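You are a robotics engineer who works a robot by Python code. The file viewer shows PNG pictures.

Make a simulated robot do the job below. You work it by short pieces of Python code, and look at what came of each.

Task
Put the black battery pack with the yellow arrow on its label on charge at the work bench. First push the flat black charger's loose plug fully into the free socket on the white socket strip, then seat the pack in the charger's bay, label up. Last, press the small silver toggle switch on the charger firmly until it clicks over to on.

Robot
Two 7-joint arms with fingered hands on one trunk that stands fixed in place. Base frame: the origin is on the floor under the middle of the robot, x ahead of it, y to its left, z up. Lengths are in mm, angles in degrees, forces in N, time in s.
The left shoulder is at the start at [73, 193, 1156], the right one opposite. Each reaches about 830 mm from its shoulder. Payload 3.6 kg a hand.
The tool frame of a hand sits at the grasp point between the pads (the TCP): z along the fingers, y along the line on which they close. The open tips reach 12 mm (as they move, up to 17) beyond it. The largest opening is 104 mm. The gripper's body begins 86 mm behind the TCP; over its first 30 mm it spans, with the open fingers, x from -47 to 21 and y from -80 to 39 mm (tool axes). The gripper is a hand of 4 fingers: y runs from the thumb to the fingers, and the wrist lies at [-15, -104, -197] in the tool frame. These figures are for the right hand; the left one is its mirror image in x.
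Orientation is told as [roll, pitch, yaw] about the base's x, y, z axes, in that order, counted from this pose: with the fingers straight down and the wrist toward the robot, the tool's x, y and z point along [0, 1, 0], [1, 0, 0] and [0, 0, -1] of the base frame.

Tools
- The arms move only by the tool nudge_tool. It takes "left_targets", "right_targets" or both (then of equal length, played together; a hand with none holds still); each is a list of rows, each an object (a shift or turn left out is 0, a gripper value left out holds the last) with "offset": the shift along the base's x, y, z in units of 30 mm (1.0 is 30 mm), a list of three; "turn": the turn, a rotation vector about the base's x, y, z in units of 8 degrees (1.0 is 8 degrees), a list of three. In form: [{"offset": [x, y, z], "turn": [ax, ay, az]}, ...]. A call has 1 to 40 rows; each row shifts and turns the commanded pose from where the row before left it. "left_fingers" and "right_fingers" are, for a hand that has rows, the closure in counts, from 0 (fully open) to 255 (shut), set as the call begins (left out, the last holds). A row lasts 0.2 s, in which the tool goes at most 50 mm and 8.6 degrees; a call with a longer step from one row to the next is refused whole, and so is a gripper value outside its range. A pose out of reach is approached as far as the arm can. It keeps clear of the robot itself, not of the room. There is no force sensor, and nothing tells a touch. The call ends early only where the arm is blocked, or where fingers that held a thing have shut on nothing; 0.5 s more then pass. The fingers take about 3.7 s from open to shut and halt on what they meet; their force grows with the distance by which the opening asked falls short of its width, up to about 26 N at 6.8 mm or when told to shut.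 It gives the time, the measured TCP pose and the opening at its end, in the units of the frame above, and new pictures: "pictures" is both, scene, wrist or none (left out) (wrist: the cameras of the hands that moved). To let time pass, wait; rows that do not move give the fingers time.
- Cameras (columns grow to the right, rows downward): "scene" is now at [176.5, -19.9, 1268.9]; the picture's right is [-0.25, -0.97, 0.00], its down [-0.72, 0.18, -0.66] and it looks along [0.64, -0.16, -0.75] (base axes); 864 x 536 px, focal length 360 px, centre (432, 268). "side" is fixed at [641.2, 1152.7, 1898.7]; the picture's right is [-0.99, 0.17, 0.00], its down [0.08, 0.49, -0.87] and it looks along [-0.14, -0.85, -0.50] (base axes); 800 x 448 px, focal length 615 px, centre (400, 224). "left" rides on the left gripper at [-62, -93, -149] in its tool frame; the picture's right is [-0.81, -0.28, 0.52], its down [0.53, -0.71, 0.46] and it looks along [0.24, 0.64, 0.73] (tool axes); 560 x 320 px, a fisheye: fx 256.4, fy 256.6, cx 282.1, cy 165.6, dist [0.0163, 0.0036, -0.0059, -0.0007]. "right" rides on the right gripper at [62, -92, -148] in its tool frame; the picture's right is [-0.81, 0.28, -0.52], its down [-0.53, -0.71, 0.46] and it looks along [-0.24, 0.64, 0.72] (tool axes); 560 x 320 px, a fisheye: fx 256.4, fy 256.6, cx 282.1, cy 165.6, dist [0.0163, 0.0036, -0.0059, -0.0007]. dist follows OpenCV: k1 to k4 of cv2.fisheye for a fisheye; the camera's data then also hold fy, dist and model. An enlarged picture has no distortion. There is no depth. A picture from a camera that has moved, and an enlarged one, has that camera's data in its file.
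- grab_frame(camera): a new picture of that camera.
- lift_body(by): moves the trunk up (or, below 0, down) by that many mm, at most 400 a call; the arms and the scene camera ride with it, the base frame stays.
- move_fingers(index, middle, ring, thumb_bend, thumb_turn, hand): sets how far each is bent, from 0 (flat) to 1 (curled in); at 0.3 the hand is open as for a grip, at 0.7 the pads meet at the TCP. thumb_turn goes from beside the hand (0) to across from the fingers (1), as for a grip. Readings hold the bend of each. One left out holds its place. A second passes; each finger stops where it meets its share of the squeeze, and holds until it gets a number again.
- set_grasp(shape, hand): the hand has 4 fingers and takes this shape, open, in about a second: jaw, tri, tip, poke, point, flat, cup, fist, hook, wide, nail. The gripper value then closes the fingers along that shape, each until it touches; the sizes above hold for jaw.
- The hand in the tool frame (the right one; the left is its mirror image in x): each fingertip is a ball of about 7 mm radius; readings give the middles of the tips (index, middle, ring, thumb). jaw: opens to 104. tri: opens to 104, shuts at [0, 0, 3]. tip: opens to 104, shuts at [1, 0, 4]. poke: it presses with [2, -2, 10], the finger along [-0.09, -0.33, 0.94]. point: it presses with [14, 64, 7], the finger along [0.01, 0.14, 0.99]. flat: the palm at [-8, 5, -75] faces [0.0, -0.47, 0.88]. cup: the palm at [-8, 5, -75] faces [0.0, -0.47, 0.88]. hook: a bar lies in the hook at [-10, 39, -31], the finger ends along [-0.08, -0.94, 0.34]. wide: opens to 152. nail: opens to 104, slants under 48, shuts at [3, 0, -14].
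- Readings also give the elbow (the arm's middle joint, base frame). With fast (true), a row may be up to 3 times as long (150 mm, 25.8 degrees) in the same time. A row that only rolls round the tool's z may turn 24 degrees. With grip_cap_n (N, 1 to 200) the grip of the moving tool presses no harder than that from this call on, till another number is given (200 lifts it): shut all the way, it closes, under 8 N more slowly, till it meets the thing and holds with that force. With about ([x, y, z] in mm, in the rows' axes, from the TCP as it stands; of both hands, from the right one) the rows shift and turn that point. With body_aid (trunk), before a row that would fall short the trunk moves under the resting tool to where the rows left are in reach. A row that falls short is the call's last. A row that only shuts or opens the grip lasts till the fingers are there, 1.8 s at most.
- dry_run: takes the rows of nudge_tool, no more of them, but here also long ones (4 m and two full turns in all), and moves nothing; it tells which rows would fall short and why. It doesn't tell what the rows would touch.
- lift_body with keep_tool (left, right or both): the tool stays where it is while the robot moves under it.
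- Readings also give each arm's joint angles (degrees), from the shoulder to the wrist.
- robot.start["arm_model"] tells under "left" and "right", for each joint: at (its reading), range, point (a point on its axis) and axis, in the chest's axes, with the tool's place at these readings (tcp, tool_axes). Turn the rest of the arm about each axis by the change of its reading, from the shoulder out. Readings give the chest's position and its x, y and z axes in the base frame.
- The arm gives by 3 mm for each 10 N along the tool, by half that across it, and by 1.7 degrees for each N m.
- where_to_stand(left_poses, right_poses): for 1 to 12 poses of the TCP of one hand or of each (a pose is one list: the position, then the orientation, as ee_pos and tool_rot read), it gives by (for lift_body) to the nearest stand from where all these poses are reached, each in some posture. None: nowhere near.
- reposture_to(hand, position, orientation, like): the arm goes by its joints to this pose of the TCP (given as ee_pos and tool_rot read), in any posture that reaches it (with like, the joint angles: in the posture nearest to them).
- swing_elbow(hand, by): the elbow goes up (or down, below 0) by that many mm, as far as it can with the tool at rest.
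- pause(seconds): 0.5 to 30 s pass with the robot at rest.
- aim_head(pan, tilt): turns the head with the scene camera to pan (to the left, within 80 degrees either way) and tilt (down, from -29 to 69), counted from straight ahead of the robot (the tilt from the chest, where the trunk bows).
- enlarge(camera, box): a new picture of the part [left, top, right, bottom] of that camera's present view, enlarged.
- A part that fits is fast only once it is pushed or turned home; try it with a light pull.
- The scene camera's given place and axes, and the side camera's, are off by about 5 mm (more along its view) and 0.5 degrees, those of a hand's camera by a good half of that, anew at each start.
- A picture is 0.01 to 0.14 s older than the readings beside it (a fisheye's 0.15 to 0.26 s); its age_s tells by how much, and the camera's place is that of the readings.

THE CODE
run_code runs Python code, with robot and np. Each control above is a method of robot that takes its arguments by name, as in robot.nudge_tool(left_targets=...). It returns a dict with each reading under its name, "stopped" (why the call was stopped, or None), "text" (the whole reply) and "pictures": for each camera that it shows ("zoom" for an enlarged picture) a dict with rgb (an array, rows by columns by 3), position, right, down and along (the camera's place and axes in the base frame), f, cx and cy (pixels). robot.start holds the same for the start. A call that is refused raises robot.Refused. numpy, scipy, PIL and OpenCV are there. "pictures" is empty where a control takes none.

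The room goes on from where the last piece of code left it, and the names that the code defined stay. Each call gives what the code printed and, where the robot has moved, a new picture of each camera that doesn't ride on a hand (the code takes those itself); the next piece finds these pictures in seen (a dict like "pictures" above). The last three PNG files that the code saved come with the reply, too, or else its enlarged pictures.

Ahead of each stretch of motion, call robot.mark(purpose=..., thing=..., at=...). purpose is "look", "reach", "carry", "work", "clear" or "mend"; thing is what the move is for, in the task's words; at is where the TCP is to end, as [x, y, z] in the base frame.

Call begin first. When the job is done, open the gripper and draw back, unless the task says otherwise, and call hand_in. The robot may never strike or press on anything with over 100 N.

Request:
begin()

```text
The code runs in /workdir/runs/start0.
time_s: 0.0
left_ee_pos: [485.2, -2.3, 1237.0]
left_tool_rot: [0.0, 0.0, 0.0]
left_grip_width: 103.7
left_shape: jaw
left_bend: [0.3, 0.3, 0.3, 0.3, 0.97]
left_fingertips: [[-6.4, 58.7, 3.0], [11.4, 58.8, 4.4], [28.0, 59.9, -0.1], [0.4, -59.1, 2.4]]
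left_joint angles: [138.7, 15.7, -60.1, 94.1, 73.5, -115.2, 70.3]
left_elbow: [357.0, 250.1, 1273.8]
right_ee_pos: [279.2, -406.3, 1175.0]
right_tool_rot: [0.0, 0.0, 0.0]
right_grip_width: 103.5
right_shape: jaw
right_bend: [0.3, 0.3, 0.3, 0.3, 0.97]
right_fingertips: [[5.5, 58.0, 3.0], [-10.9, 59.5, 3.8], [-28.5, 59.0, 0.5], [0.0, -58.9, 2.0]]
right_joint angles: [1.8, 77.7, 91.8, 124.5, 101.5, -115.2, 24.7]
right_elbow: [54.2, -505.8, 1120.5]
trunk travel left (down, up): [-389.0, 147.0]
chest position: [55.8, 0.5, 1166.1]
chest axes: [[0.8739, 0.0, -0.4861], [0.0, 1.0, 0.0], [0.4861, 0.0, 0.8739]]
head pan, tilt: [-14.3, 48.3]
at 0 s; pictures: scene, side
```

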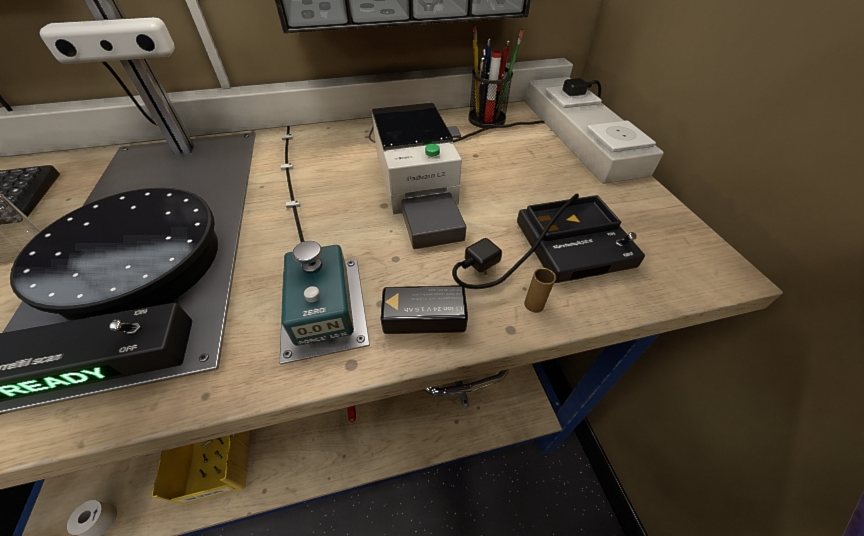

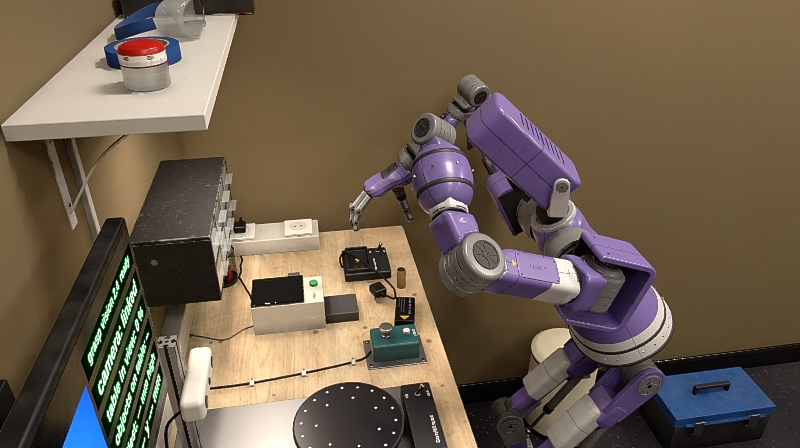

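```python
from PIL import Image
import json
print(robot.start.keys())
print(robot.start['text'] if 'text' in robot.start else '')
for k,p in robot.start['pictures'].items():
    print(k,{a:b for a,b in p.items() if a!='rgb'})
print(robot.start['arm_model'])
z1=robot.enlarge(camera='scene',box=[430,180,670,330])['pictures']['zoom']
z2=robot.enlarge(camera='scene',box=[540,70,700,190])['pictures']['zoom']
z3=robot.enlarge(camera='scene',box=[365,225,525,345])['pictures']['zoom']
for z in (z1,z2,z3): print({a:b for a,b in z.items() if a!='rgb'},z['rgb'].shape)
```

```text
dict_keys(['stopped', 'text', 'time_s', 'left_ee_pos', 'left_tool_rot', 'left_grip_width', 'left_shape', 'left_bend', 'left_fingertips', 'left_joint angles', 'left_elbow', 'right_ee_pos', 'right_tool_rot', 'right_grip_width', 'right_shape', 'right_bend', 'right_fingertips', 'right_joint angles', 'right_elbow', 'trunk travel left (down, up)', 'chest position', 'chest axes', 'head pan, tilt', 'pictures', 'arm_model'])
time_s: 0.0
left_ee_pos: [485.2, -2.3, 1237.0]
left_tool_rot: [0.0, 0.0, 0.0]
left_grip_width: 103.7
left_shape: jaw
left_bend: [0.3, 0.3, 0.3, 0.3, 0.97]
left_fingertips: [[-6.4, 58.7, 3.0], [11.4, 58.8, 4.4], [28.0, 59.9, -0.1], [0.4, -59.1, 2.4]]
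left_joint angles: [138.7, 15.7, -60.1, 94.1, 73.5, -115.2, 70.3]
left_elbow: [357.0, 250.1, 1273.8]
right_ee_pos: [279.2, -406.3, 1175.0]
right_tool_rot: [0.0, 0.0, 0.0]
right_grip_width: 103.5
right_shape: jaw
right_bend: [0.3, 0.3, 0.3, 0.3, 0.97]
right_fingertips: [[5.5, 58.0, 3.0], [-10.9, 59.5, 3.8], [-28.5, 59.0, 0.5], [0.0, -58.9, 2.0]]
right_joint angles: [1.8, 77.7, 91.8, 124.5, 101.5, -115.2, 24.7]
right_elbow: [54.2, -505.8, 1120.5]
trunk travel left (down, up): [-389.0, 147.0]
chest position: [55.8, 0.5, 1166.1]
chest axes: [[0.8739, 0.0, -0.4861], [0.0, 1.0, 0.0], [0.4861, 0.0, 0.8739]]
head pan, tilt: [-14.3, 48.3]
scene {'position': array([ 176.5,  -19.9, 1268.9]), 'right': array([-0.2463, -0.9692,  0.    ]), 'down': array([-0.7241,  0.184 , -0.6647]), 'along': array([ 0.6442, -0.1637, -0.7471]), 'f': 359.6, 'cx': 432.0, 'cy': 268.0, 'age_s': 0.019}
right {'position': array([ 186.3, -345.6, 1325.5]), 'right': array([ 0.2737, -0.8119,  0.5156]), 'down': array([-0.7141, -0.5306, -0.4565]), 'along': array([ 0.6443, -0.2433, -0.7251]), 'f': 256.4, 'cx': 282.1, 'cy': 165.6, 'fy': 256.6, 'dist': array([ 0.0163,  0.0036, -0.0059, -0.0007]), 'model': 'fisheye', 'age_s': 0.175}
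left {'position': array([ 392.4,  -62.8, 1385. ]), 'right': array([-0.2746, -0.8117, -0.5153]), 'down': array([-0.7144,  0.531 , -0.4556]), 'along': array([ 0.6435,  0.243 , -0.7259]), 'f': 256.4, 'cx': 282.1, 'cy': 165.6, 'fy': 256.6, 'dist': array([ 0.0163,  0.0036, -0.0059, -0.0007]), 'model': 'fisheye', 'age_s': 0.162}
side {'position': array([ 641.2, 1152.7, 1898.7]), 'right': array([-0.986,  0.167,  0.   ]), 'down': array([ 0.0834,  0.4926, -0.8662]), 'along': array([-0.1446, -0.8541, -0.4997]), 'f': 615.4, 'cx': 400.0, 'cy': 224.0, 'age_s': 0.052}
{'left': {'at': [138.66, 15.71, -60.12, 94.12, 73.46, -115.17, 70.32], 'range': [[-66.0, 170.0], [-23.0, 147.0], [-147.0, 147.0], [2.0, 144.0], [-164.0, 164.0], [-115.0, 115.0], [-172.0, 172.0]], 'point': [[20.0, 124.6, 0.0], [20.0, 192.6, 0.0], [79.5, 217.9, 67.6], [212.0, 252.7, 240.2], [205.7, 180.4, 304.0], [154.0, 13.5, 392.5], [204.2, 13.5, 370.2]], 'axis': [[0.0, -1.0, 0.0], [-0.7508, 0.0, 0.6605], [-0.6358, -0.2708, -0.7228], [0.7401, -0.4795, -0.4714], [0.264, 0.852, -0.4521], [-0.3821, -0.338, -0.8601], [-0.9138, -0.0004, 0.4061]], 'slides': [False, False, False, False, False, False, False], 'tcp': [341.0, -1.5, 270.8], 'tool_axes': [[-0.0009, 1.0, -0.0011], [0.8743, 0.0014, 0.4854], [0.4854, -0.0005, -0.8743]]}, 'right': {'at': [1.84, 77.71, 91.8, 124.54, 101.52, -115.17, 24.72], 'range': [[-66.0, 170.0], [-23.0, 147.0], [-147.0, 147.0], [2.0, 144.0], [-164.0, 164.0], [-115.0, 115.0], [-172.0, 172.0]], 'point': [[20.0, -124.6, 0.0], [20.0, -192.6, 0.0], [20.6, -284.1, -19.9], [20.3, -503.7, -38.0], [14.3, -495.8, 58.2], [3.4, -421.6, 239.1], [53.7, -421.6, 216.8]], 'axis': [[0.0, -1.0, 0.0], [-0.9995, 0.0, -0.0321], [0.0068, -0.9771, -0.2128], [-0.998, 0.0067, -0.0628], [-0.0556, 0.3786, 0.9239], [0.1699, -0.9082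, 0.3824], [0.9141, 0.0003, -0.4054]], 'slides': [False, False, False, False, False, False, False], 'tcp': [190.6, -406.6, 117.5], 'tool_axes': [[-0.0004, 1.0, -0.0002], [0.8739, 0.0005, 0.4861], [0.4861, 0.0001, -0.8739]]}}
{'position': array([ 176.5,  -19.9, 1268.9]), 'right': array([-0.2463, -0.9692,  0.    ]), 'down': array([-0.7241,  0.184 , -0.6647]), 'along': array([ 0.6442, -0.1637, -0.7471]), 'f': 1285.1, 'cx': 10.3, 'cy': 314.5, 'age_s': 0.019} (536, 864, 3)
{'position': array([ 176.5,  -19.9, 1268.9]), 'right': array([-0.2463, -0.9692,  0.    ]), 'down': array([-0.7241,  0.184 , -0.6647]), 'along': array([ 0.6442, -0.1637, -0.7471]), 'f': 1606.3, 'cx': -407.7, 'cy': 884.4, 'age_s': 0.019} (536, 864, 3)
{'position': array([ 176.5,  -19.9, 1268.9]), 'right': array([-0.2463, -0.9692,  0.    ]), 'down': array([-0.7241,  0.184 , -0.6647]), 'along': array([ 0.6442, -0.1637, -0.7471]), 'f': 1606.3, 'cx': 373.9, 'cy': 192.1, 'age_s': 0.019} (536, 864, 3)
at 0 s; pictures: 002_zoom.png, 003_zoom.png, 004_zoom.png
```

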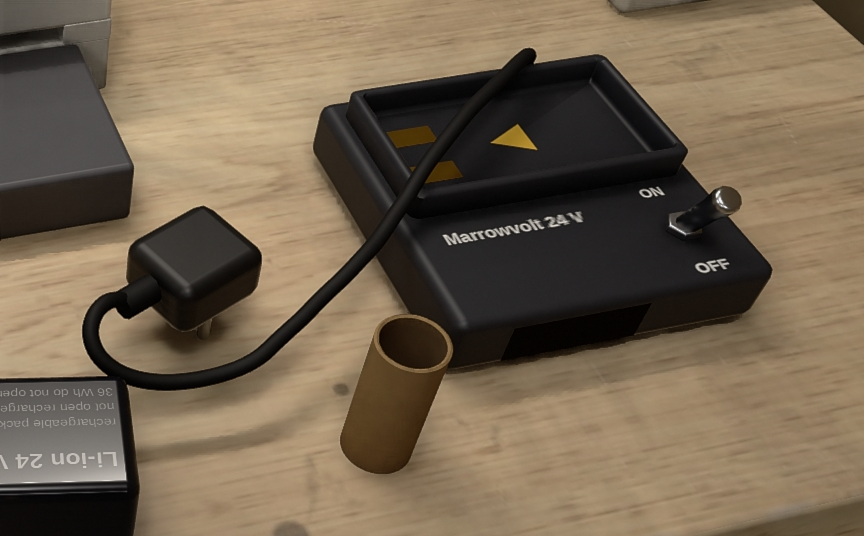

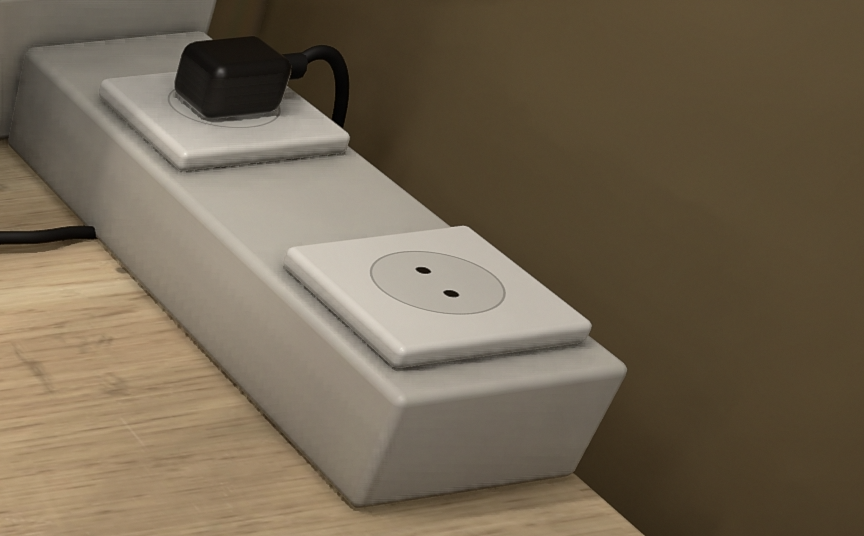

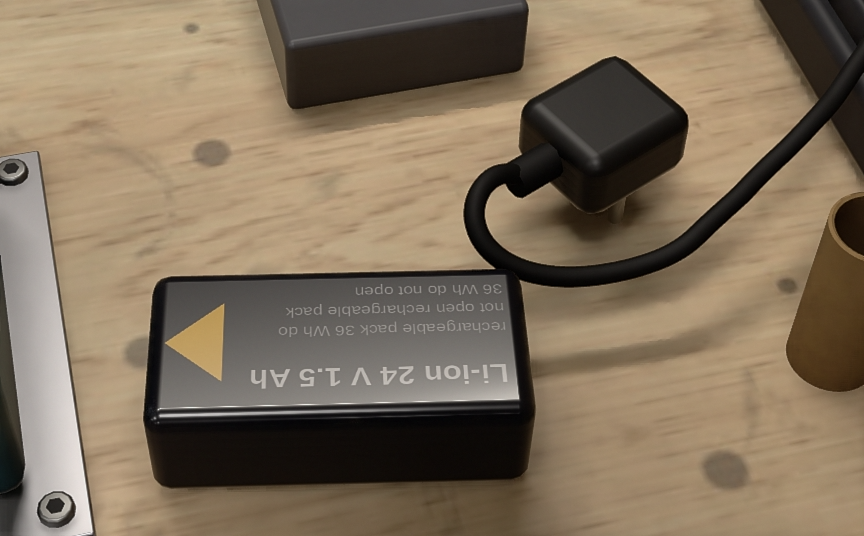

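```python
s1=robot.enlarge(camera='side',box=[325,235,445,335])['pictures']['zoom']
s2=robot.enlarge(camera='side',box=[220,195,350,270])['pictures']['zoom']
r0=robot.grab_frame(camera='right')['pictures']['right']
l0=robot.grab_frame(camera='left')['pictures']['left']
Image.fromarray(s1['rgb']).save('a.png');Image.fromarray(s2['rgb']).save('b.png')
Image.fromarray(np.vstack([r0['rgb'],l0['rgb']])).resize((1120,1280),Image.LANCZOS).save('c.png')
for z in (s1,s2): print({a:b for a,b in z.items() if a!='rgb'},z['rgb'].shape)
```

```text
{'position': array([ 641.2, 1152.7, 1898.7]), 'right': array([-0.986,  0.167,  0.   ]), 'down': array([ 0.0834,  0.4926, -0.8662]), 'along': array([-0.1446, -0.8541, -0.4997]), 'f': 2757.1, 'cx': 467.2, 'cy': -49.3, 'age_s': 0.052} (448, 800, 3)
{'position': array([ 641.2, 1152.7, 1898.7]), 'right': array([-0.986,  0.167,  0.   ]), 'down': array([ 0.0834,  0.4926, -0.8662]), 'along': array([-0.1446, -0.8541, -0.4997]), 'f': 3676.2, 'cx': 1086.9, 'cy': 173.2, 'age_s': 0.052} (448, 800, 3)
at 0 s; pictures: a.png, b.png, c.png
```

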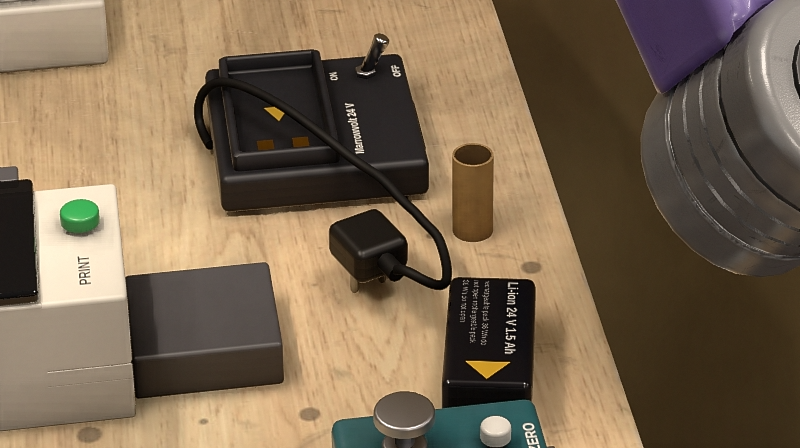

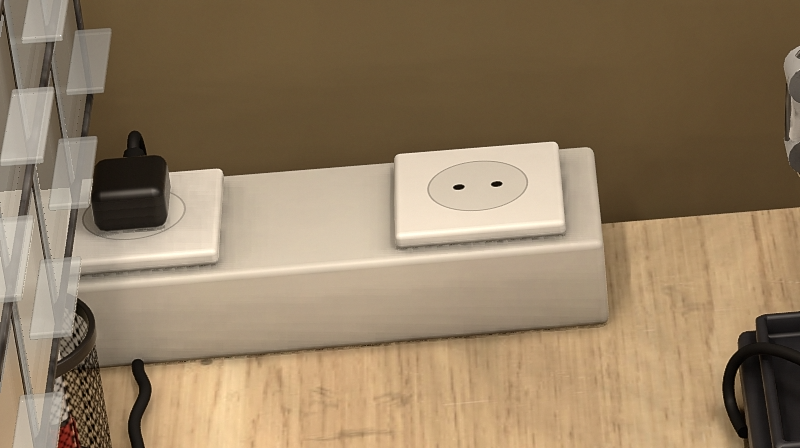

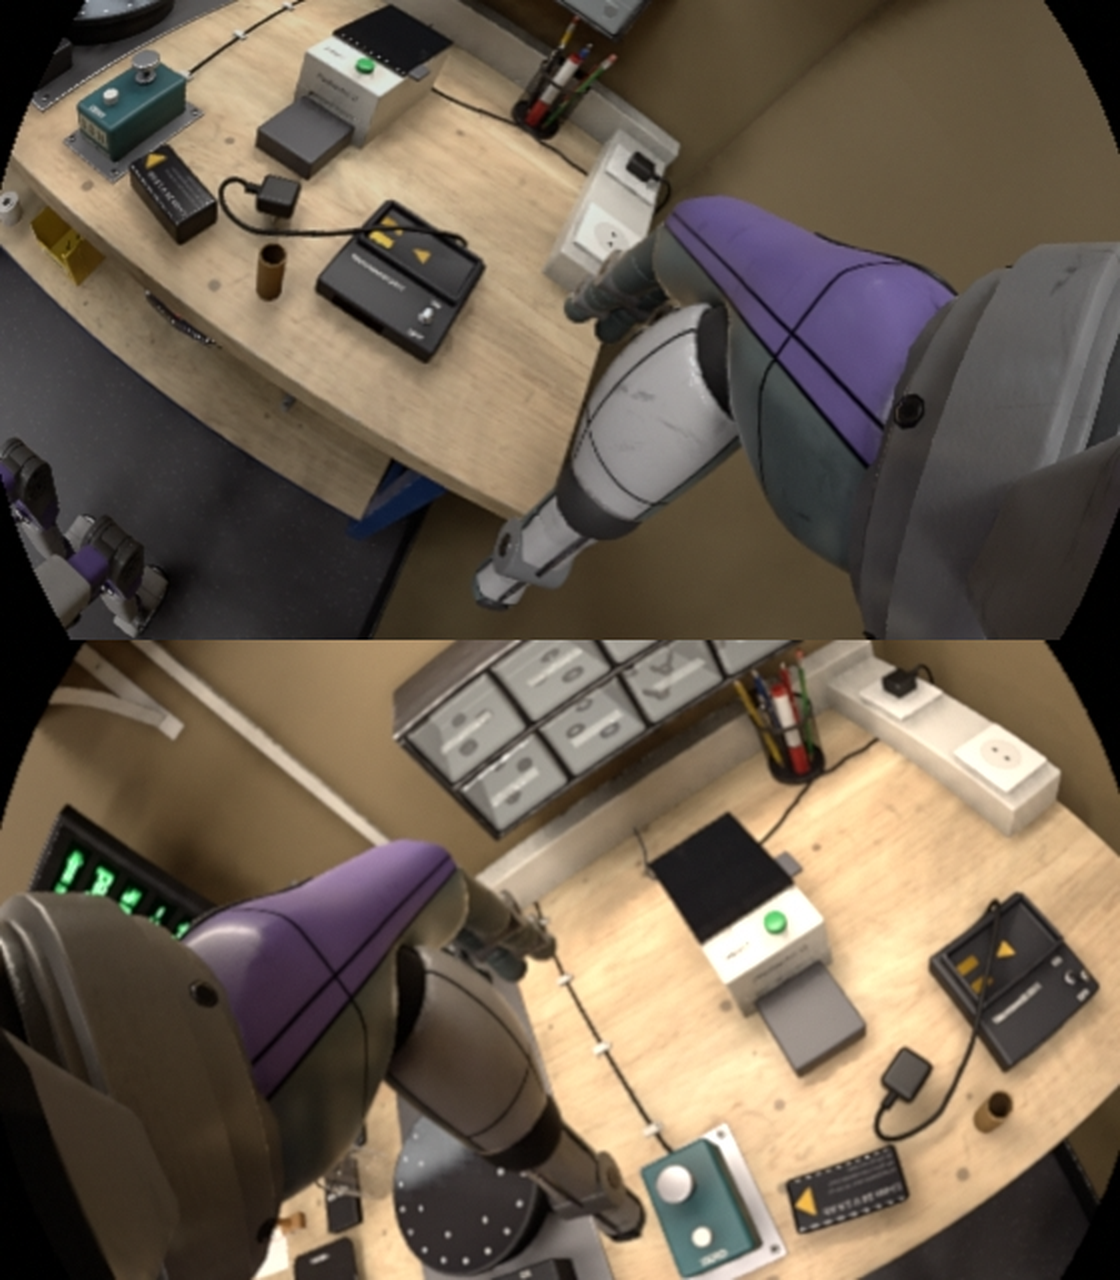

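```python
import cv2
from scipy.spatial.transform import Rotation as Rot
from scipy.optimize import least_squares
np.set_printoptions(precision=2,suppress=True,linewidth=160)
def ray(c,u,v):
    if c.get('model')=='fisheye':
        K=np.array([[c['f'],0,c['cx']],[0,c['fy'],c['cy']],[0,0,1.]])
        x,y=cv2.fisheye.undistortPoints(np.array([[[u,v]]],float),K,np.array(c['dist'],float))[0,0]
    else:
        x,y=(u-c['cx'])/c['f'],(v-c['cy'])/c.get('fy',c['f'])
    d=x*np.array(c['right'])+y*np.array(c['down'])+np.array(c['along'])
    return np.array(c['position'],float),d/np.linalg.norm(d)
def proj(c,P):
    P=np.atleast_2d(np.array(P,float))-c['position']
    X=np.stack([P@c['right'],P@c['down'],P@c['along']],1)
    if c.get('model')=='fisheye':
        K=np.array([[c['f'],0,c['cx']],[0,c['fy'],c['cy']],[0,0,1.]])
        return cv2.fisheye.distortPoints((X[:,:2]/X[:,2:])[None],K,np.array(c['dist'],float))[0]
    return np.stack([X[:,0]/X[:,2]*c['f']+c['cx'],X[:,1]/X[:,2]*c.get('fy',c['f'])+c['cy']],1)
def tri(*obs):
    A=np.zeros((3,3));b=np.zeros(3);rs=[]
    for c,u,v in obs:
        o,d=ray(c,u,v);M=np.eye(3)-np.outer(d,d);A+=M;b+=M@o;rs.append((o,M))
    P=np.linalg.solve(A,b)
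    return P,np.array([np.linalg.norm(M@(P-o)) for o,M in rs])
def onz(c,u,v,z):
    o,d=ray(c,u,v);return o+d*(z-o[2])/d[2]
def zoom(cam,box): return robot.enlarge(camera=cam,box=[int(round(x)) for x in box])['pictures']['zoom']
def save(c,name): Image.fromarray(c['rgb'] if isinstance(c,dict) else c).save(name)
print('hole far',tri((z2,423.5,270),(s2,458.5,187)))
print('hole near',tri((z2,451,293.5),(s2,496.5,184)))
print('toggle',tri((z1,726,198),(s1,382,39)))
print('tube top',tri((z1,414,343),(s1,473,153.5)))
print('pack arrow tip',tri((z3,164,343),(s1,488,379)))
print('pack arrow near',tri((z3,221,381),(s1,510,361)))
print('pack arrow far',tri((z3,224,304),(s1,465,361)))
print('bay arrow tip',tri((z1,491,142),(s1,279,121)))
print('strip corner',tri((z2,358,505),(s2,607,324)))
r1=zoom('right',[55,60,175,160]);l1=zoom('left',[385,185,525,305]);l2=zoom('left',[450,110,560,230])
for z in (r1,l1,l2): print({a:b for a,b in z.items() if a!='rgb'},z['rgb'].shape)
```

```text
hole far (array([ 686.33, -493.68,  955.1 ]), array([3.04, 3.04]))
hole near (array([ 667.16, -493.32,  955.15]), array([3.09, 3.09]))
toggle (array([ 441.31, -353.35,  954.13]), array([2.49, 2.49]))
tube top (array([ 405.24, -212.95,  955.31]), array([2.09, 2.09]))
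pack arrow tip (array([429.23, -28.37, 933.29]), array([0.49, 0.49]))
pack arrow near (array([414.19, -40.73, 933.69]), array([1.06, 1.06]))
pack arrow far (array([438.78, -46.07, 932.81]), array([0.97, 0.97]))
bay arrow tip (array([ 514.26, -307.09,  929.12]), array([2.22, 2.22]))
strip corner (array([ 617.53, -443.48,  897.97]), array([2.02, 2.02]))
{'position': array([ 186.3, -345.6, 1325.5]), 'right': array([ 0.27, -0.81,  0.52]), 'down': array([-0.71, -0.53, -0.46]), 'along': array([ 0.64, -0.24, -0.73]), 'f': 647.9, 'cx': 846.5, 'cy': 484.0, 'age_s': 0.175} (560, 560, 3)
{'position': array([ 392.4,  -62.8, 1385. ]), 'right': array([-0.27, -0.81, -0.52]), 'down': array([-0.71,  0.53, -0.46]), 'along': array([ 0.64,  0.24, -0.73]), 'f': 470.2, 'cx': -199.5, 'cy': 43.4, 'age_s': 0.162} (560, 560, 3)
{'position': array([ 392.4,  -62.8, 1385. ]), 'right': array([-0.27, -0.81, -0.52]), 'down': array([-0.71,  0.53, -0.46]), 'along': array([ 0.64,  0.24, -0.73]), 'f': 489.1, 'cx': -372.2, 'cy': 264.0, 'age_s': 0.162} (560, 560, 3)
at 0 s; pictures: 009_zoom.png, 010_zoom.png, 011_zoom.png
```

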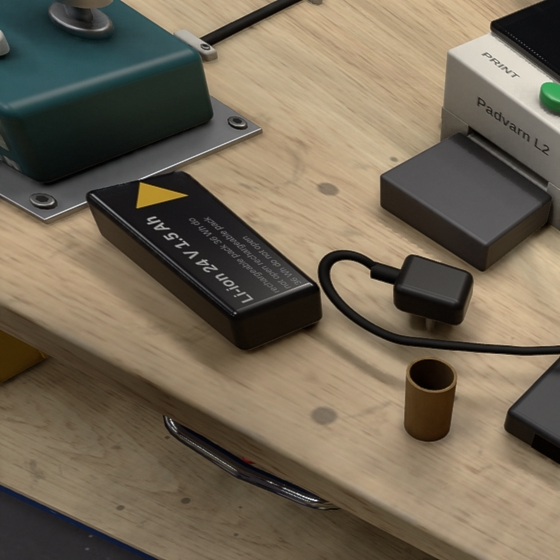

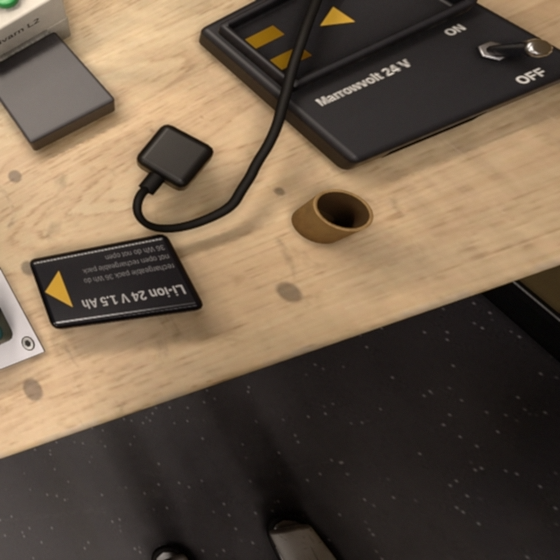

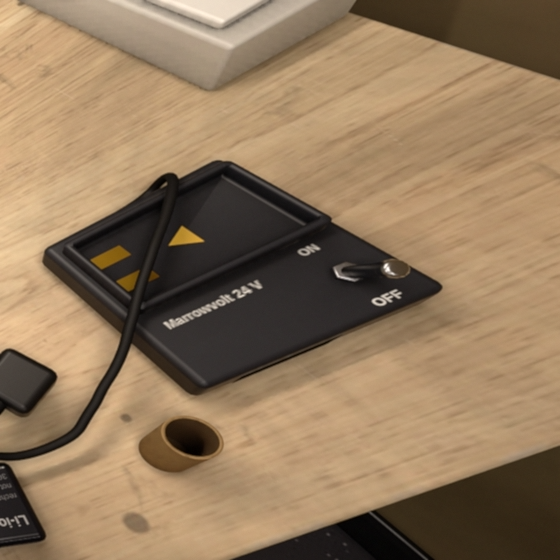

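```python
cams0=dict(robot.start['pictures'])
def zoom_at(cam,P,half,c=None):
    c=c or robot.grab_frame(camera=cam)['pictures'][cam]
    u,v=proj(c,P)[0]
    H,W=c['rgb'].shape[:2]
    hx=half*(W/H if cam in('scene','side') else 1)
    box=[max(0,u-hx),max(0,v-half),min(W,u+hx),min(H,v+half)]
    return zoom(cam,box)
def gam(img,g=0.6): return (255*(img/255.)**g).astype(np.uint8)
Pp=tri((z3,604,110),(s1,368,232))[0];print(Pp)
Pp=Pp-[0,0,18]
pl={c:zoom_at(c,Pp,h,cams0[c]) for c,h in (('scene',32),('side',20),('right',20),('left',24))}
save(gam(pl['scene']['rgb']),'a.png');save(gam(pl['side']['rgb']),'b.png');save(gam(np.hstack([pl['right']['rgb'],pl['left']['rgb']])),'c.png')
for z in pl.values(): print({a:b for a,b in z.items() if a in('f','cx','cy')},z['rgb'].shape)
```

```text
[ 476.51 -165.33  939.76]
{'f': 3011.9, 'cx': 9.1, 'cy': 351.8} (536, 864, 3)
{'f': 6892.9, 'cx': 640.8, 'cy': -548.8} (448, 800, 3)
{'f': 2089.1, 'cx': 1621.7, 'cy': 862.3} (560, 560, 3)
{'f': 1634.0, 'cx': -1089.0, 'cy': -170.1} (560, 560, 3)
at 0 s; pictures: a.png, b.png, c.png
```

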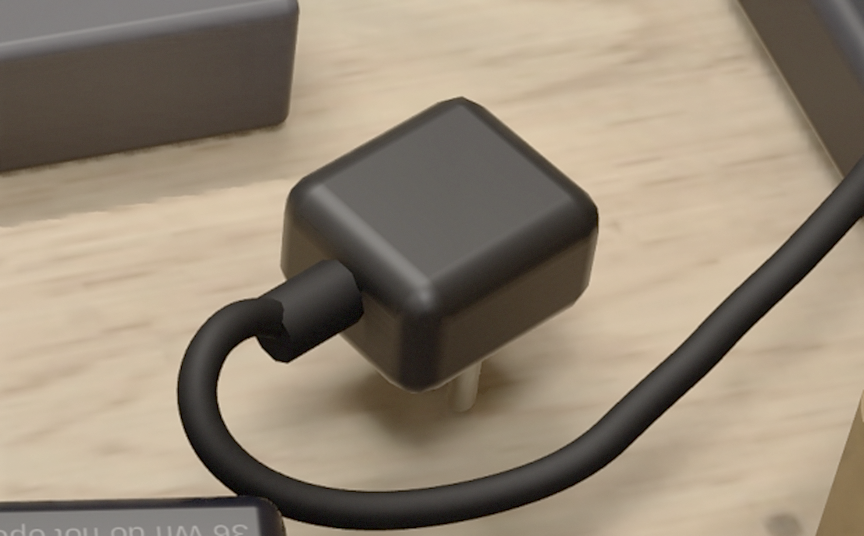

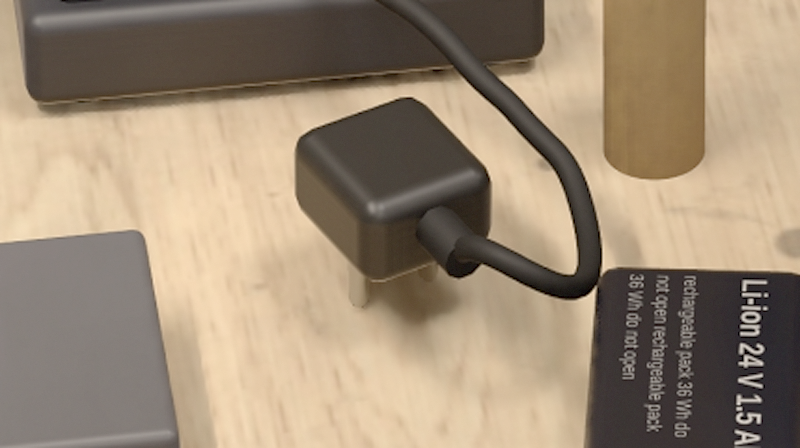

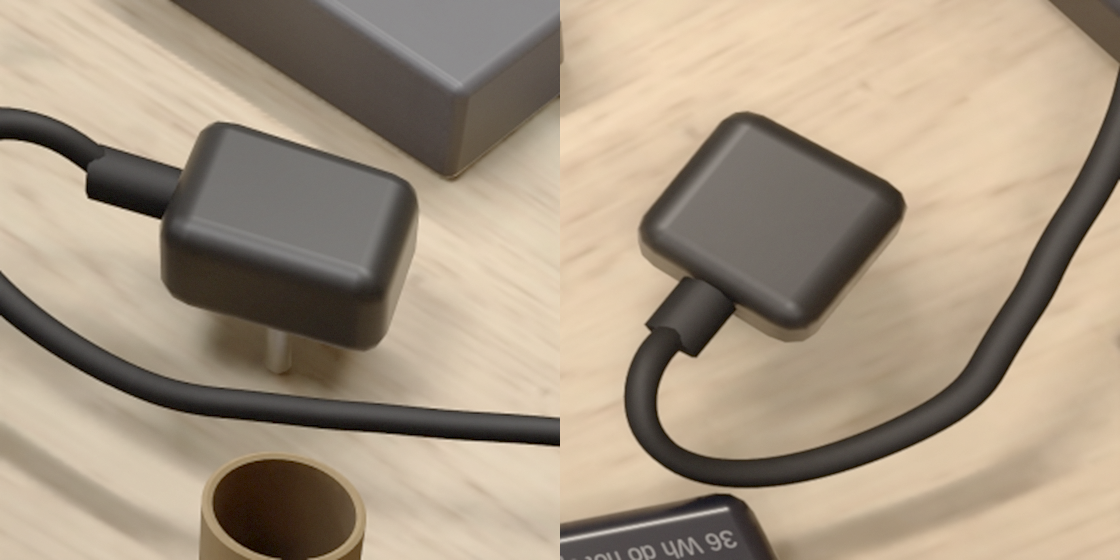

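```python
Ps=np.array([677,-493.5,955])
so={c:zoom_at(c,Ps,h,cams0[c]) for c,h in (('scene',28),('side',16),('right',18),('left',22))}
save(so['scene'],'a.png');save(so['side'],'b.png');save(np.hstack([so['right']['rgb'],so['left']['rgb']]),'c.png')
```

```text
at 0 s; pictures: a.png, b.png, c.png
```

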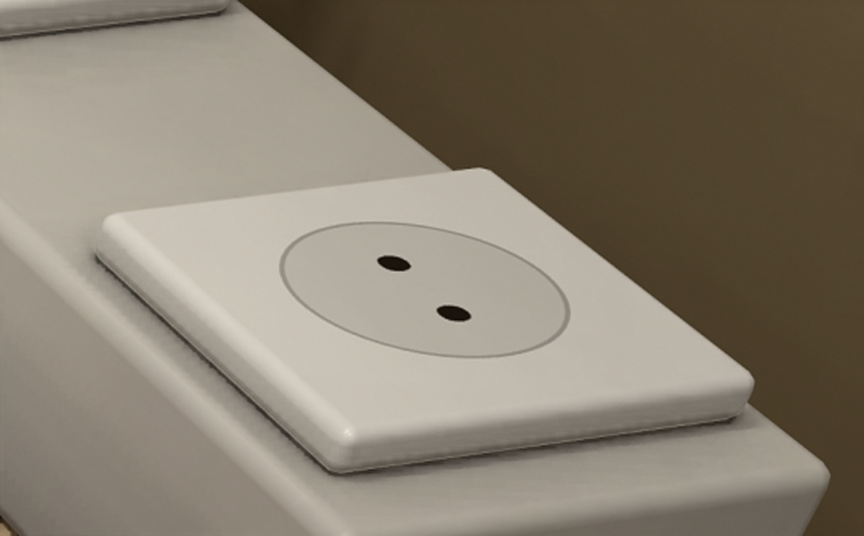

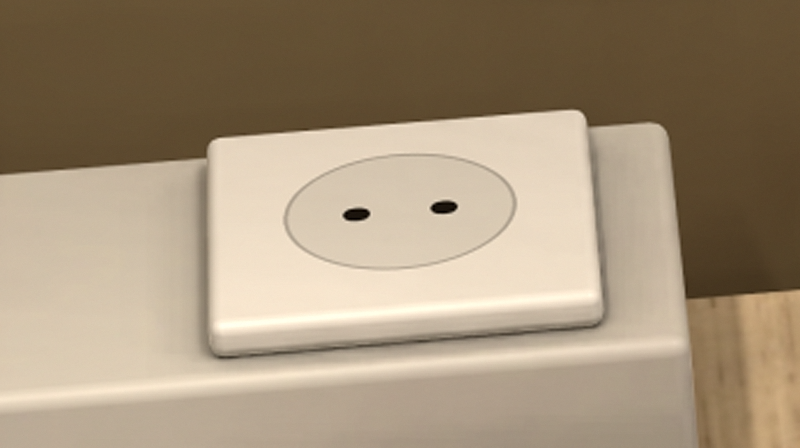

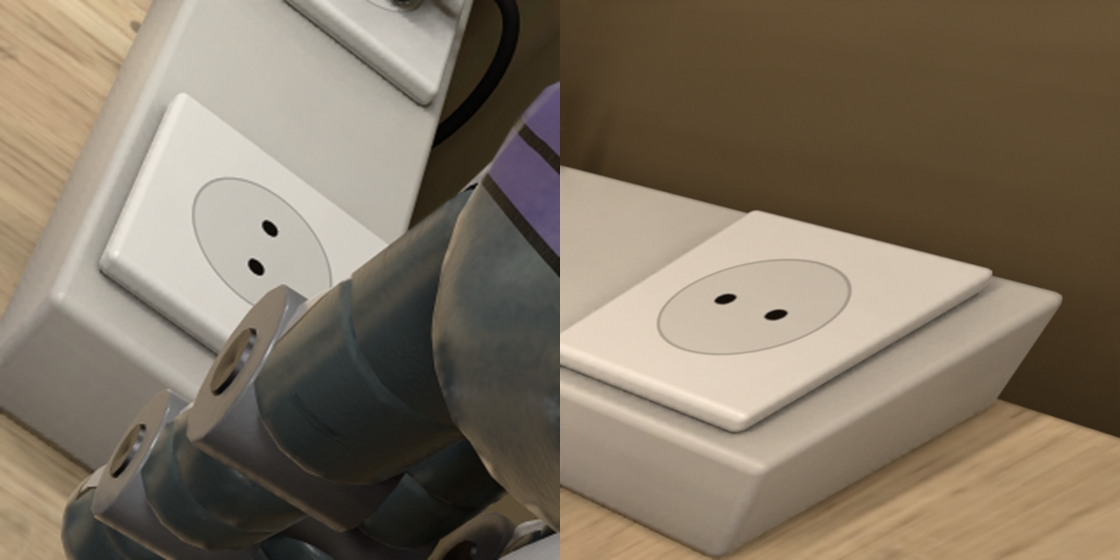

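```python
Pc=np.array([485,-315,930])
ch={c:zoom_at(c,Pc,h,cams0[c]) for c,h in (('scene',50),('side',24),('right',42),('left',42))}
save(gam(ch['scene']['rgb']),'a.png');save(gam(ch['side']['rgb']),'b.png');save(gam(np.hstack([ch['right']['rgb'],ch['left']['rgb']])),'c.png')
```

```text
at 0 s; pictures: a.png, b.png, c.png
```

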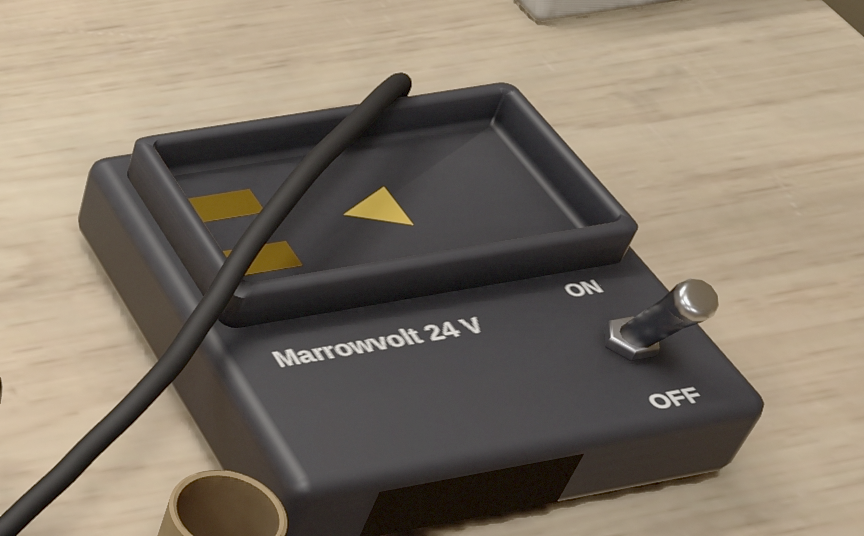

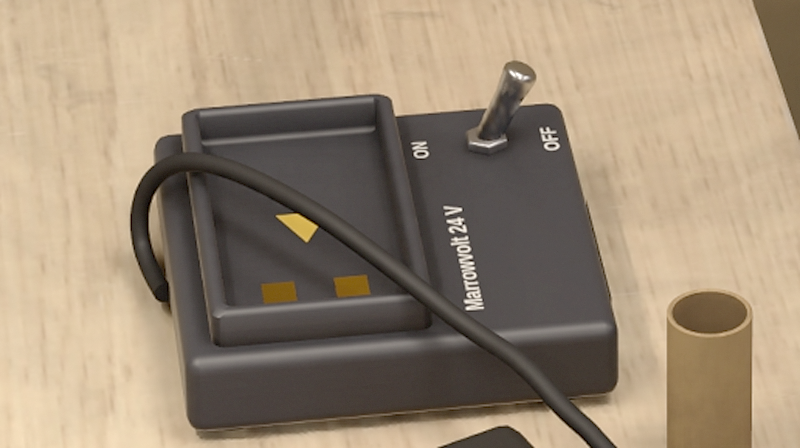

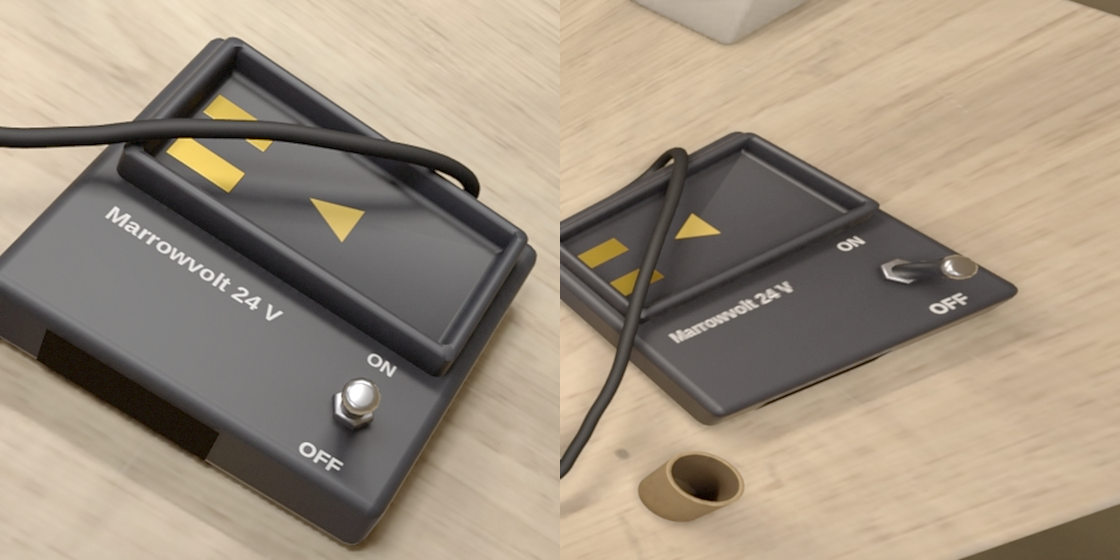

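```python
Pb=np.array([421,-66,920])
ba={c:zoom_at(c,Pb,h,cams0[c]) for c,h in (('scene',36),('side',22),('right',26),('left',32))}
save(gam(ba['scene']['rgb']),'a.png');save(gam(ba['side']['rgb']),'b.png');save(gam(np.hstack([ba['right']['rgb'],ba['left']['rgb']])),'c.png')
```

```text
at 0 s; pictures: a.png, b.png, c.png
```

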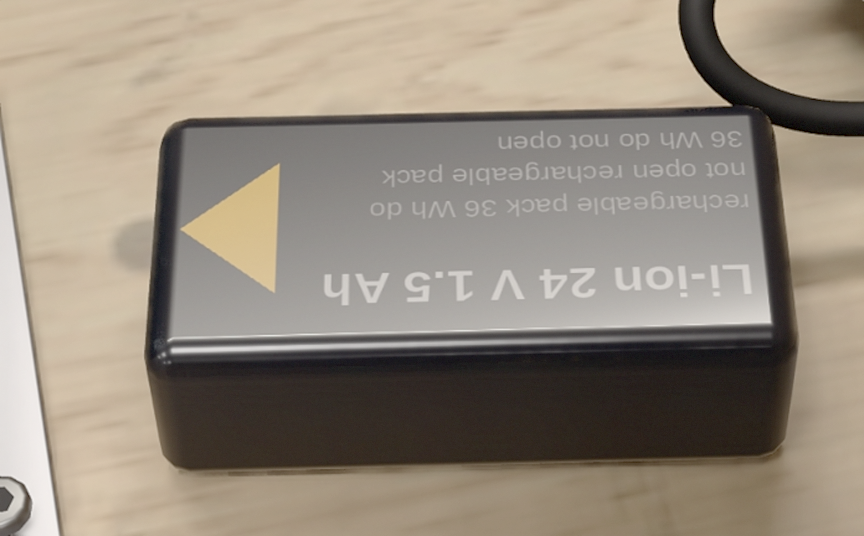

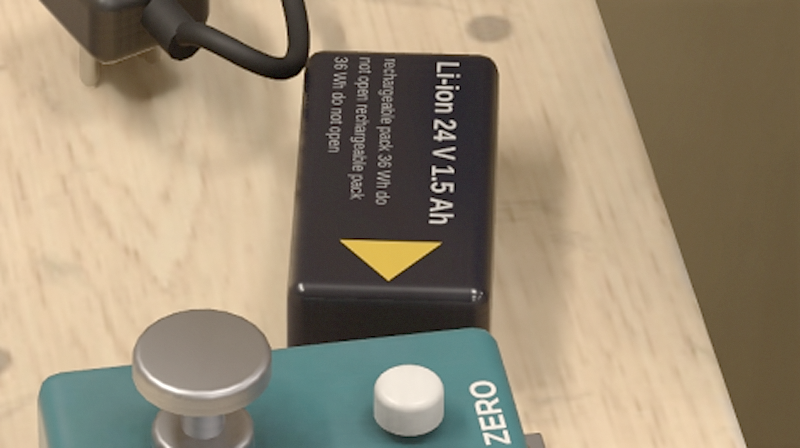

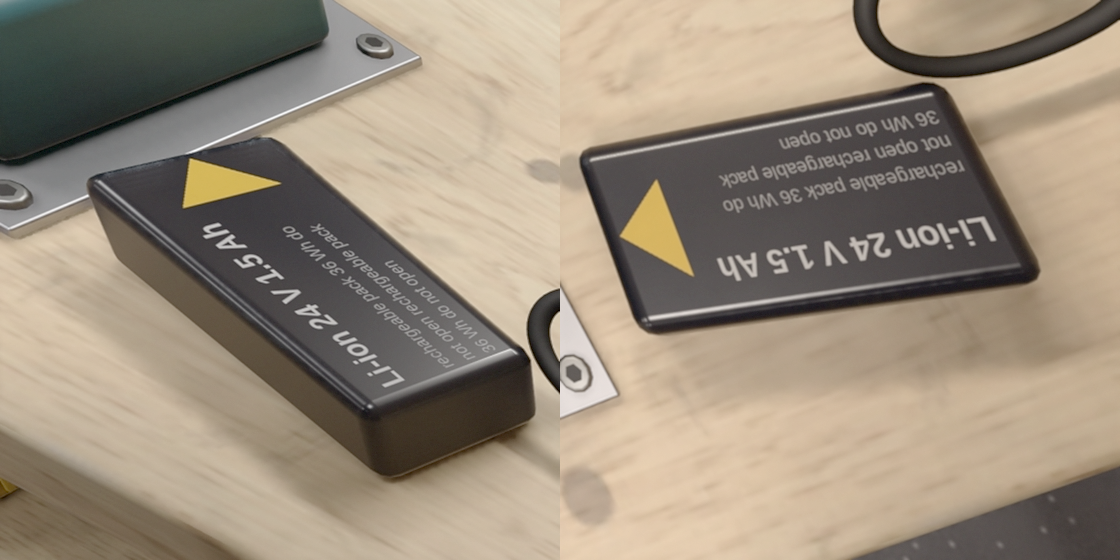

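```python
from scipy import ndimage as ndi
def blob(c,u,v,r=25,thr=None):
    g=c['rgb'].astype(float).mean(2);u0,v0=int(u-r),int(v-r)
    s=g[v0:v0+2*r,u0:u0+2*r];t=(s.min()+np.median(s))/2 if thr is None else thr
    lab,n=ndi.label(s<t);m=lab==lab[r,r]
    yy,xx=np.nonzero(m);return (xx.mean()+u0+.5,yy.mean()+v0+.5)
def tri_corners(c,approx):
    a=c['rgb'].astype(float);y=(a[...,0]+a[...,1])/2-a[...,2]
    cu,cv=np.mean(approx,0).astype(int);t=y[cv,cu]*0.55
    lab,n=ndi.label(y>t);m=(lab==lab[cv,cu])
    big=cv2.resize((y*ndi.binary_dilation(m,iterations=3)).astype(np.float32),None,fx=4,fy=4,interpolation=cv2.INTER_LINEAR)>t
    cs,_=cv2.findContours(big.astype(np.uint8),cv2.RETR_EXTERNAL,cv2.CHAIN_APPROX_NONE)
    pts=(max(cs,key=len)[:,0,:]+.5)/4
    A=np.array(approx,float);L=[]
    for i in range(3):
        p,q=A[i],A[(i+1)%3];d=(q-p);ln=np.linalg.norm(d);d/=ln;n=np.array([-d[1],d[0]])
        s=(pts-p)@d;e=(pts-p)@n;k=(s>.15*ln)&(s<.85*ln)&(abs(e)<4)
        vx,vy,x0,y0=cv2.fitLine(pts[k].astype(np.float32),cv2.DIST_HUBER,0,.01,.01).ravel()
        L.append(np.cross([x0,y0,1],[x0+vx,y0+vy,1]))
    out=[]
    for i in range(3):
        h=np.cross(L[i-1],L[i]);out.append(h[:2]/h[2])
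    return np.array(out)
OBS=[] # name, camname, cam, u, v
def add(n,cn,c,u,v,s=1.0): OBS.append((n,cn,c,float(u),float(v),s))
for cn,a,b in (('scene',(394,263),(454,313)),('side',(356,214),(444,207)),('right',(270,228),(256,267)),('left',(165,299),(216,315))):
    for n,p in (('hf',a),('hn',b)):
        q=blob(so[cn],*p,r=22);add(n,cn,so[cn],*q);print(n,cn,np.array(q))
for cn,ap in (('scene',[(180,229),(275,293),(280,163)]),('side',[(389,281),(442,242),(339,239)]),('right',[(190,158),(183,209),(281,183)]),('left',[(60,236),(134,277),(97,179)])):
    q=tri_corners(ba[cn],ap);print(cn,q.ravel())
    for n,p in zip(('pt','pn','pf'),q): add(n,cn,ba[cn],*p)
for cn,ap in (('scene',[(344,214),(414,226),(384,186)]),('right',[(310,198),(343,242),(365,211)]),('left',[(115,239),(161,233),(134,213)])):
    q=tri_corners(ch[cn],ap);print(cn,q.ravel())
    for n,p in zip(('ct','cn','cf'),q): add(n,cn,ch[cn],*p)
add('ct','side',ch['side'],306.5,243,2);add('cf','side',ch['side'],275,215,2)
for cn,p in (('scene',(697,299)),('side',(520,70)),('right',(361,396)),('left',(401,266))): add('tog',cn,ch[cn],*p,2.5)
for cn,p in (('side',(710,313)),('left',(145.5,478.5))): add('tube',cn,ch[cn],*p,2)
add('tube','scene',z1,414,343.5,1.5);add('tube','right',r1,431.5,375.5,1.5)
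add('pinN','scene',pl['scene'],463,408,4);add('pinN','right',pl['right'],280,369,4);add('pinN','side',pl['side'],428,279,4)
add('scr1','scene',z3,56,507,2);add('scr1','left',ba['left'],14,373,2);add('scr1','right',ba['right'],7,189,2)
add('scr2','scene',z3,11,167,2);add('scr2','right',ba['right'],374,42,2)
# knots on the table
add('k1','scene',z3,725,470,3);add('k1','side',ba['side'],488,28,3);add('k1','right',r1,322,415,2);add('k1','left',l1,289,291,2)
add('k2','scene',z3,211,153,3);add('k2','side',s1,309,415,2);add('k2','right',r1,327,188,2);add('k2','left',l1,15,176,2)
CN=['scene','side','right','left']
def corr(c,x):
    R=np.stack([c['right'],c['down'],c['along']],1)
    U,_,Vt=np.linalg.svd(R);R=U@Vt
    R2=R@Rot.from_rotvec(np.radians(x[3:6])).as_matrix()
    d=dict(c);d['position']=np.array(c['position'])+R@x[:3];d['right'],d['down'],d['along']=R2.T;return d
def bundle(extra=None):
    names=sorted({o[0] for o in OBS})
    P0=np.array([tri(*[(o[2],o[3],o[4]) for o in OBS if o[0]==n])[0] for n in names])
    sig=np.array([[3,3,5,.3,.3,.3]]*2+[[1.7,1.7,2.7,.18,.18,.18]]*2)
    def res(x,full=False):
        cx=x[:24].reshape(4,6);P=dict(zip(names,x[24:].reshape(-1,3)))
        r=[(cx/sig).ravel()]
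        for n,cn,c,u,v,s in OBS:
            e=(proj(corr(c,cx[CN.index(cn)]),P[n])[0]-[u,v]);r.append(e/np.hypot(s*.7,c['f']*2e-4))
            if full and np.abs(r[-1]).max()>1.5: print(n,cn,e)
        r.append(np.array([P['hf'][2]-P['hn'][2],P['pt'][2]-P['pn'][2],P['pt'][2]-P['pf'][2],P['ct'][2]-P['cn'][2],P['ct'][2]-P['cf'][2],P['k1'][2]-P['k2'][2],P['scr1'][2]-P['scr2'][2]])/.1)
        if extra: r.append(extra(P,cx))
        return np.concatenate(r)
    s=least_squares(res,np.r_[np.zeros(24),P0.ravel()]);res(s.x,True)
    cov=np.linalg.inv(s.jac.T@s.jac);sd=np.sqrt(np.diag(cov))
    print('cost',s.cost)
    for i,n in enumerate(names): print(n,s.x[24+3*i:27+3*i],sd[24+3*i:27+3*i])
    print(s.x[:24].reshape(4,6))
    return dict(zip(CN,s.x[:24].reshape(4,6))),dict(zip(names,s.x[24:].reshape(-1,3)))
CX,PT=bundle()
```

```text
hf scene [394.08 263.55]
hn scene [453.94 313.52]
hf side [356.57 214.68]
hn side [444.12 207.52]
hf right [270.09 228.69]
hn right [256.12 267.14]
hf left [165.45 299.03]
hn left [215.99 314.93]
scene [180.18 229.2  274.36 292.7  279.66 163.04]
side [388.46 280.6  441.67 243.04 339.61 240.  ]
right [190.02 158.74 183.1  207.95 281.11 183.33]
left [ 60.11 236.26 133.77 276.42  96.56 179.33]
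scene [343.91 214.31 413.85 225.08 383.92 186.76]
right [310.29 198.39 341.89 242.26 364.46 211.8 ]
left [114.94 238.51 161.87 233.33 132.09 213.68]
cost 12.805725280545811
cf [ 526.62 -319.3   930.24] [1.91 1.59 2.34]
cn [ 510.13 -319.24  930.25] [1.87 1.58 2.34]
ct [ 518.74 -303.01  930.23] [1.89 1.55 2.34]
hf [ 689.85 -486.14  958.71] [2.38 2.12 2.5 ]
hn [ 670.75 -486.03  958.71] [2.32 2.11 2.5 ]
k1 [ 381.66 -165.88  898.91] [1.71 1.46 2.32]
k2 [529.88 -51.99 898.9 ] [1.95 1.55 2.32]
pf [442.92 -42.71 932.64] [1.71 1.43 2.15]
pinN [ 472.45 -167.44  898.5 ] [1.84 1.47 2.38]
pn [418.34 -37.41 932.63] [1.68 1.43 2.14]
pt [433.75 -25.28 932.64] [1.7  1.45 2.14]
scr1 [409.53   9.53 905.22] [1.71 1.54 2.28]
scr2 [532.22   9.74 905.22] [2.01 1.59 2.29]
tog [ 445.66 -350.38  954.88] [1.81 1.63 2.35]
tube [ 409.61 -210.02  954.51] [1.7  1.4  2.22]
[[-3.86 -1.54 -0.33  0.26 -0.02 -0.39]
 [-0.44 -0.91 -0.13 -0.16 -0.08  0.04]
 [ 0.08  0.48  2.58 -0.02  0.14 -0.14]
 [ 0.47  0.43 -2.58 -0.17  0.08  0.22]]
at 0 s; pictures: none, as the robot has not moved
```

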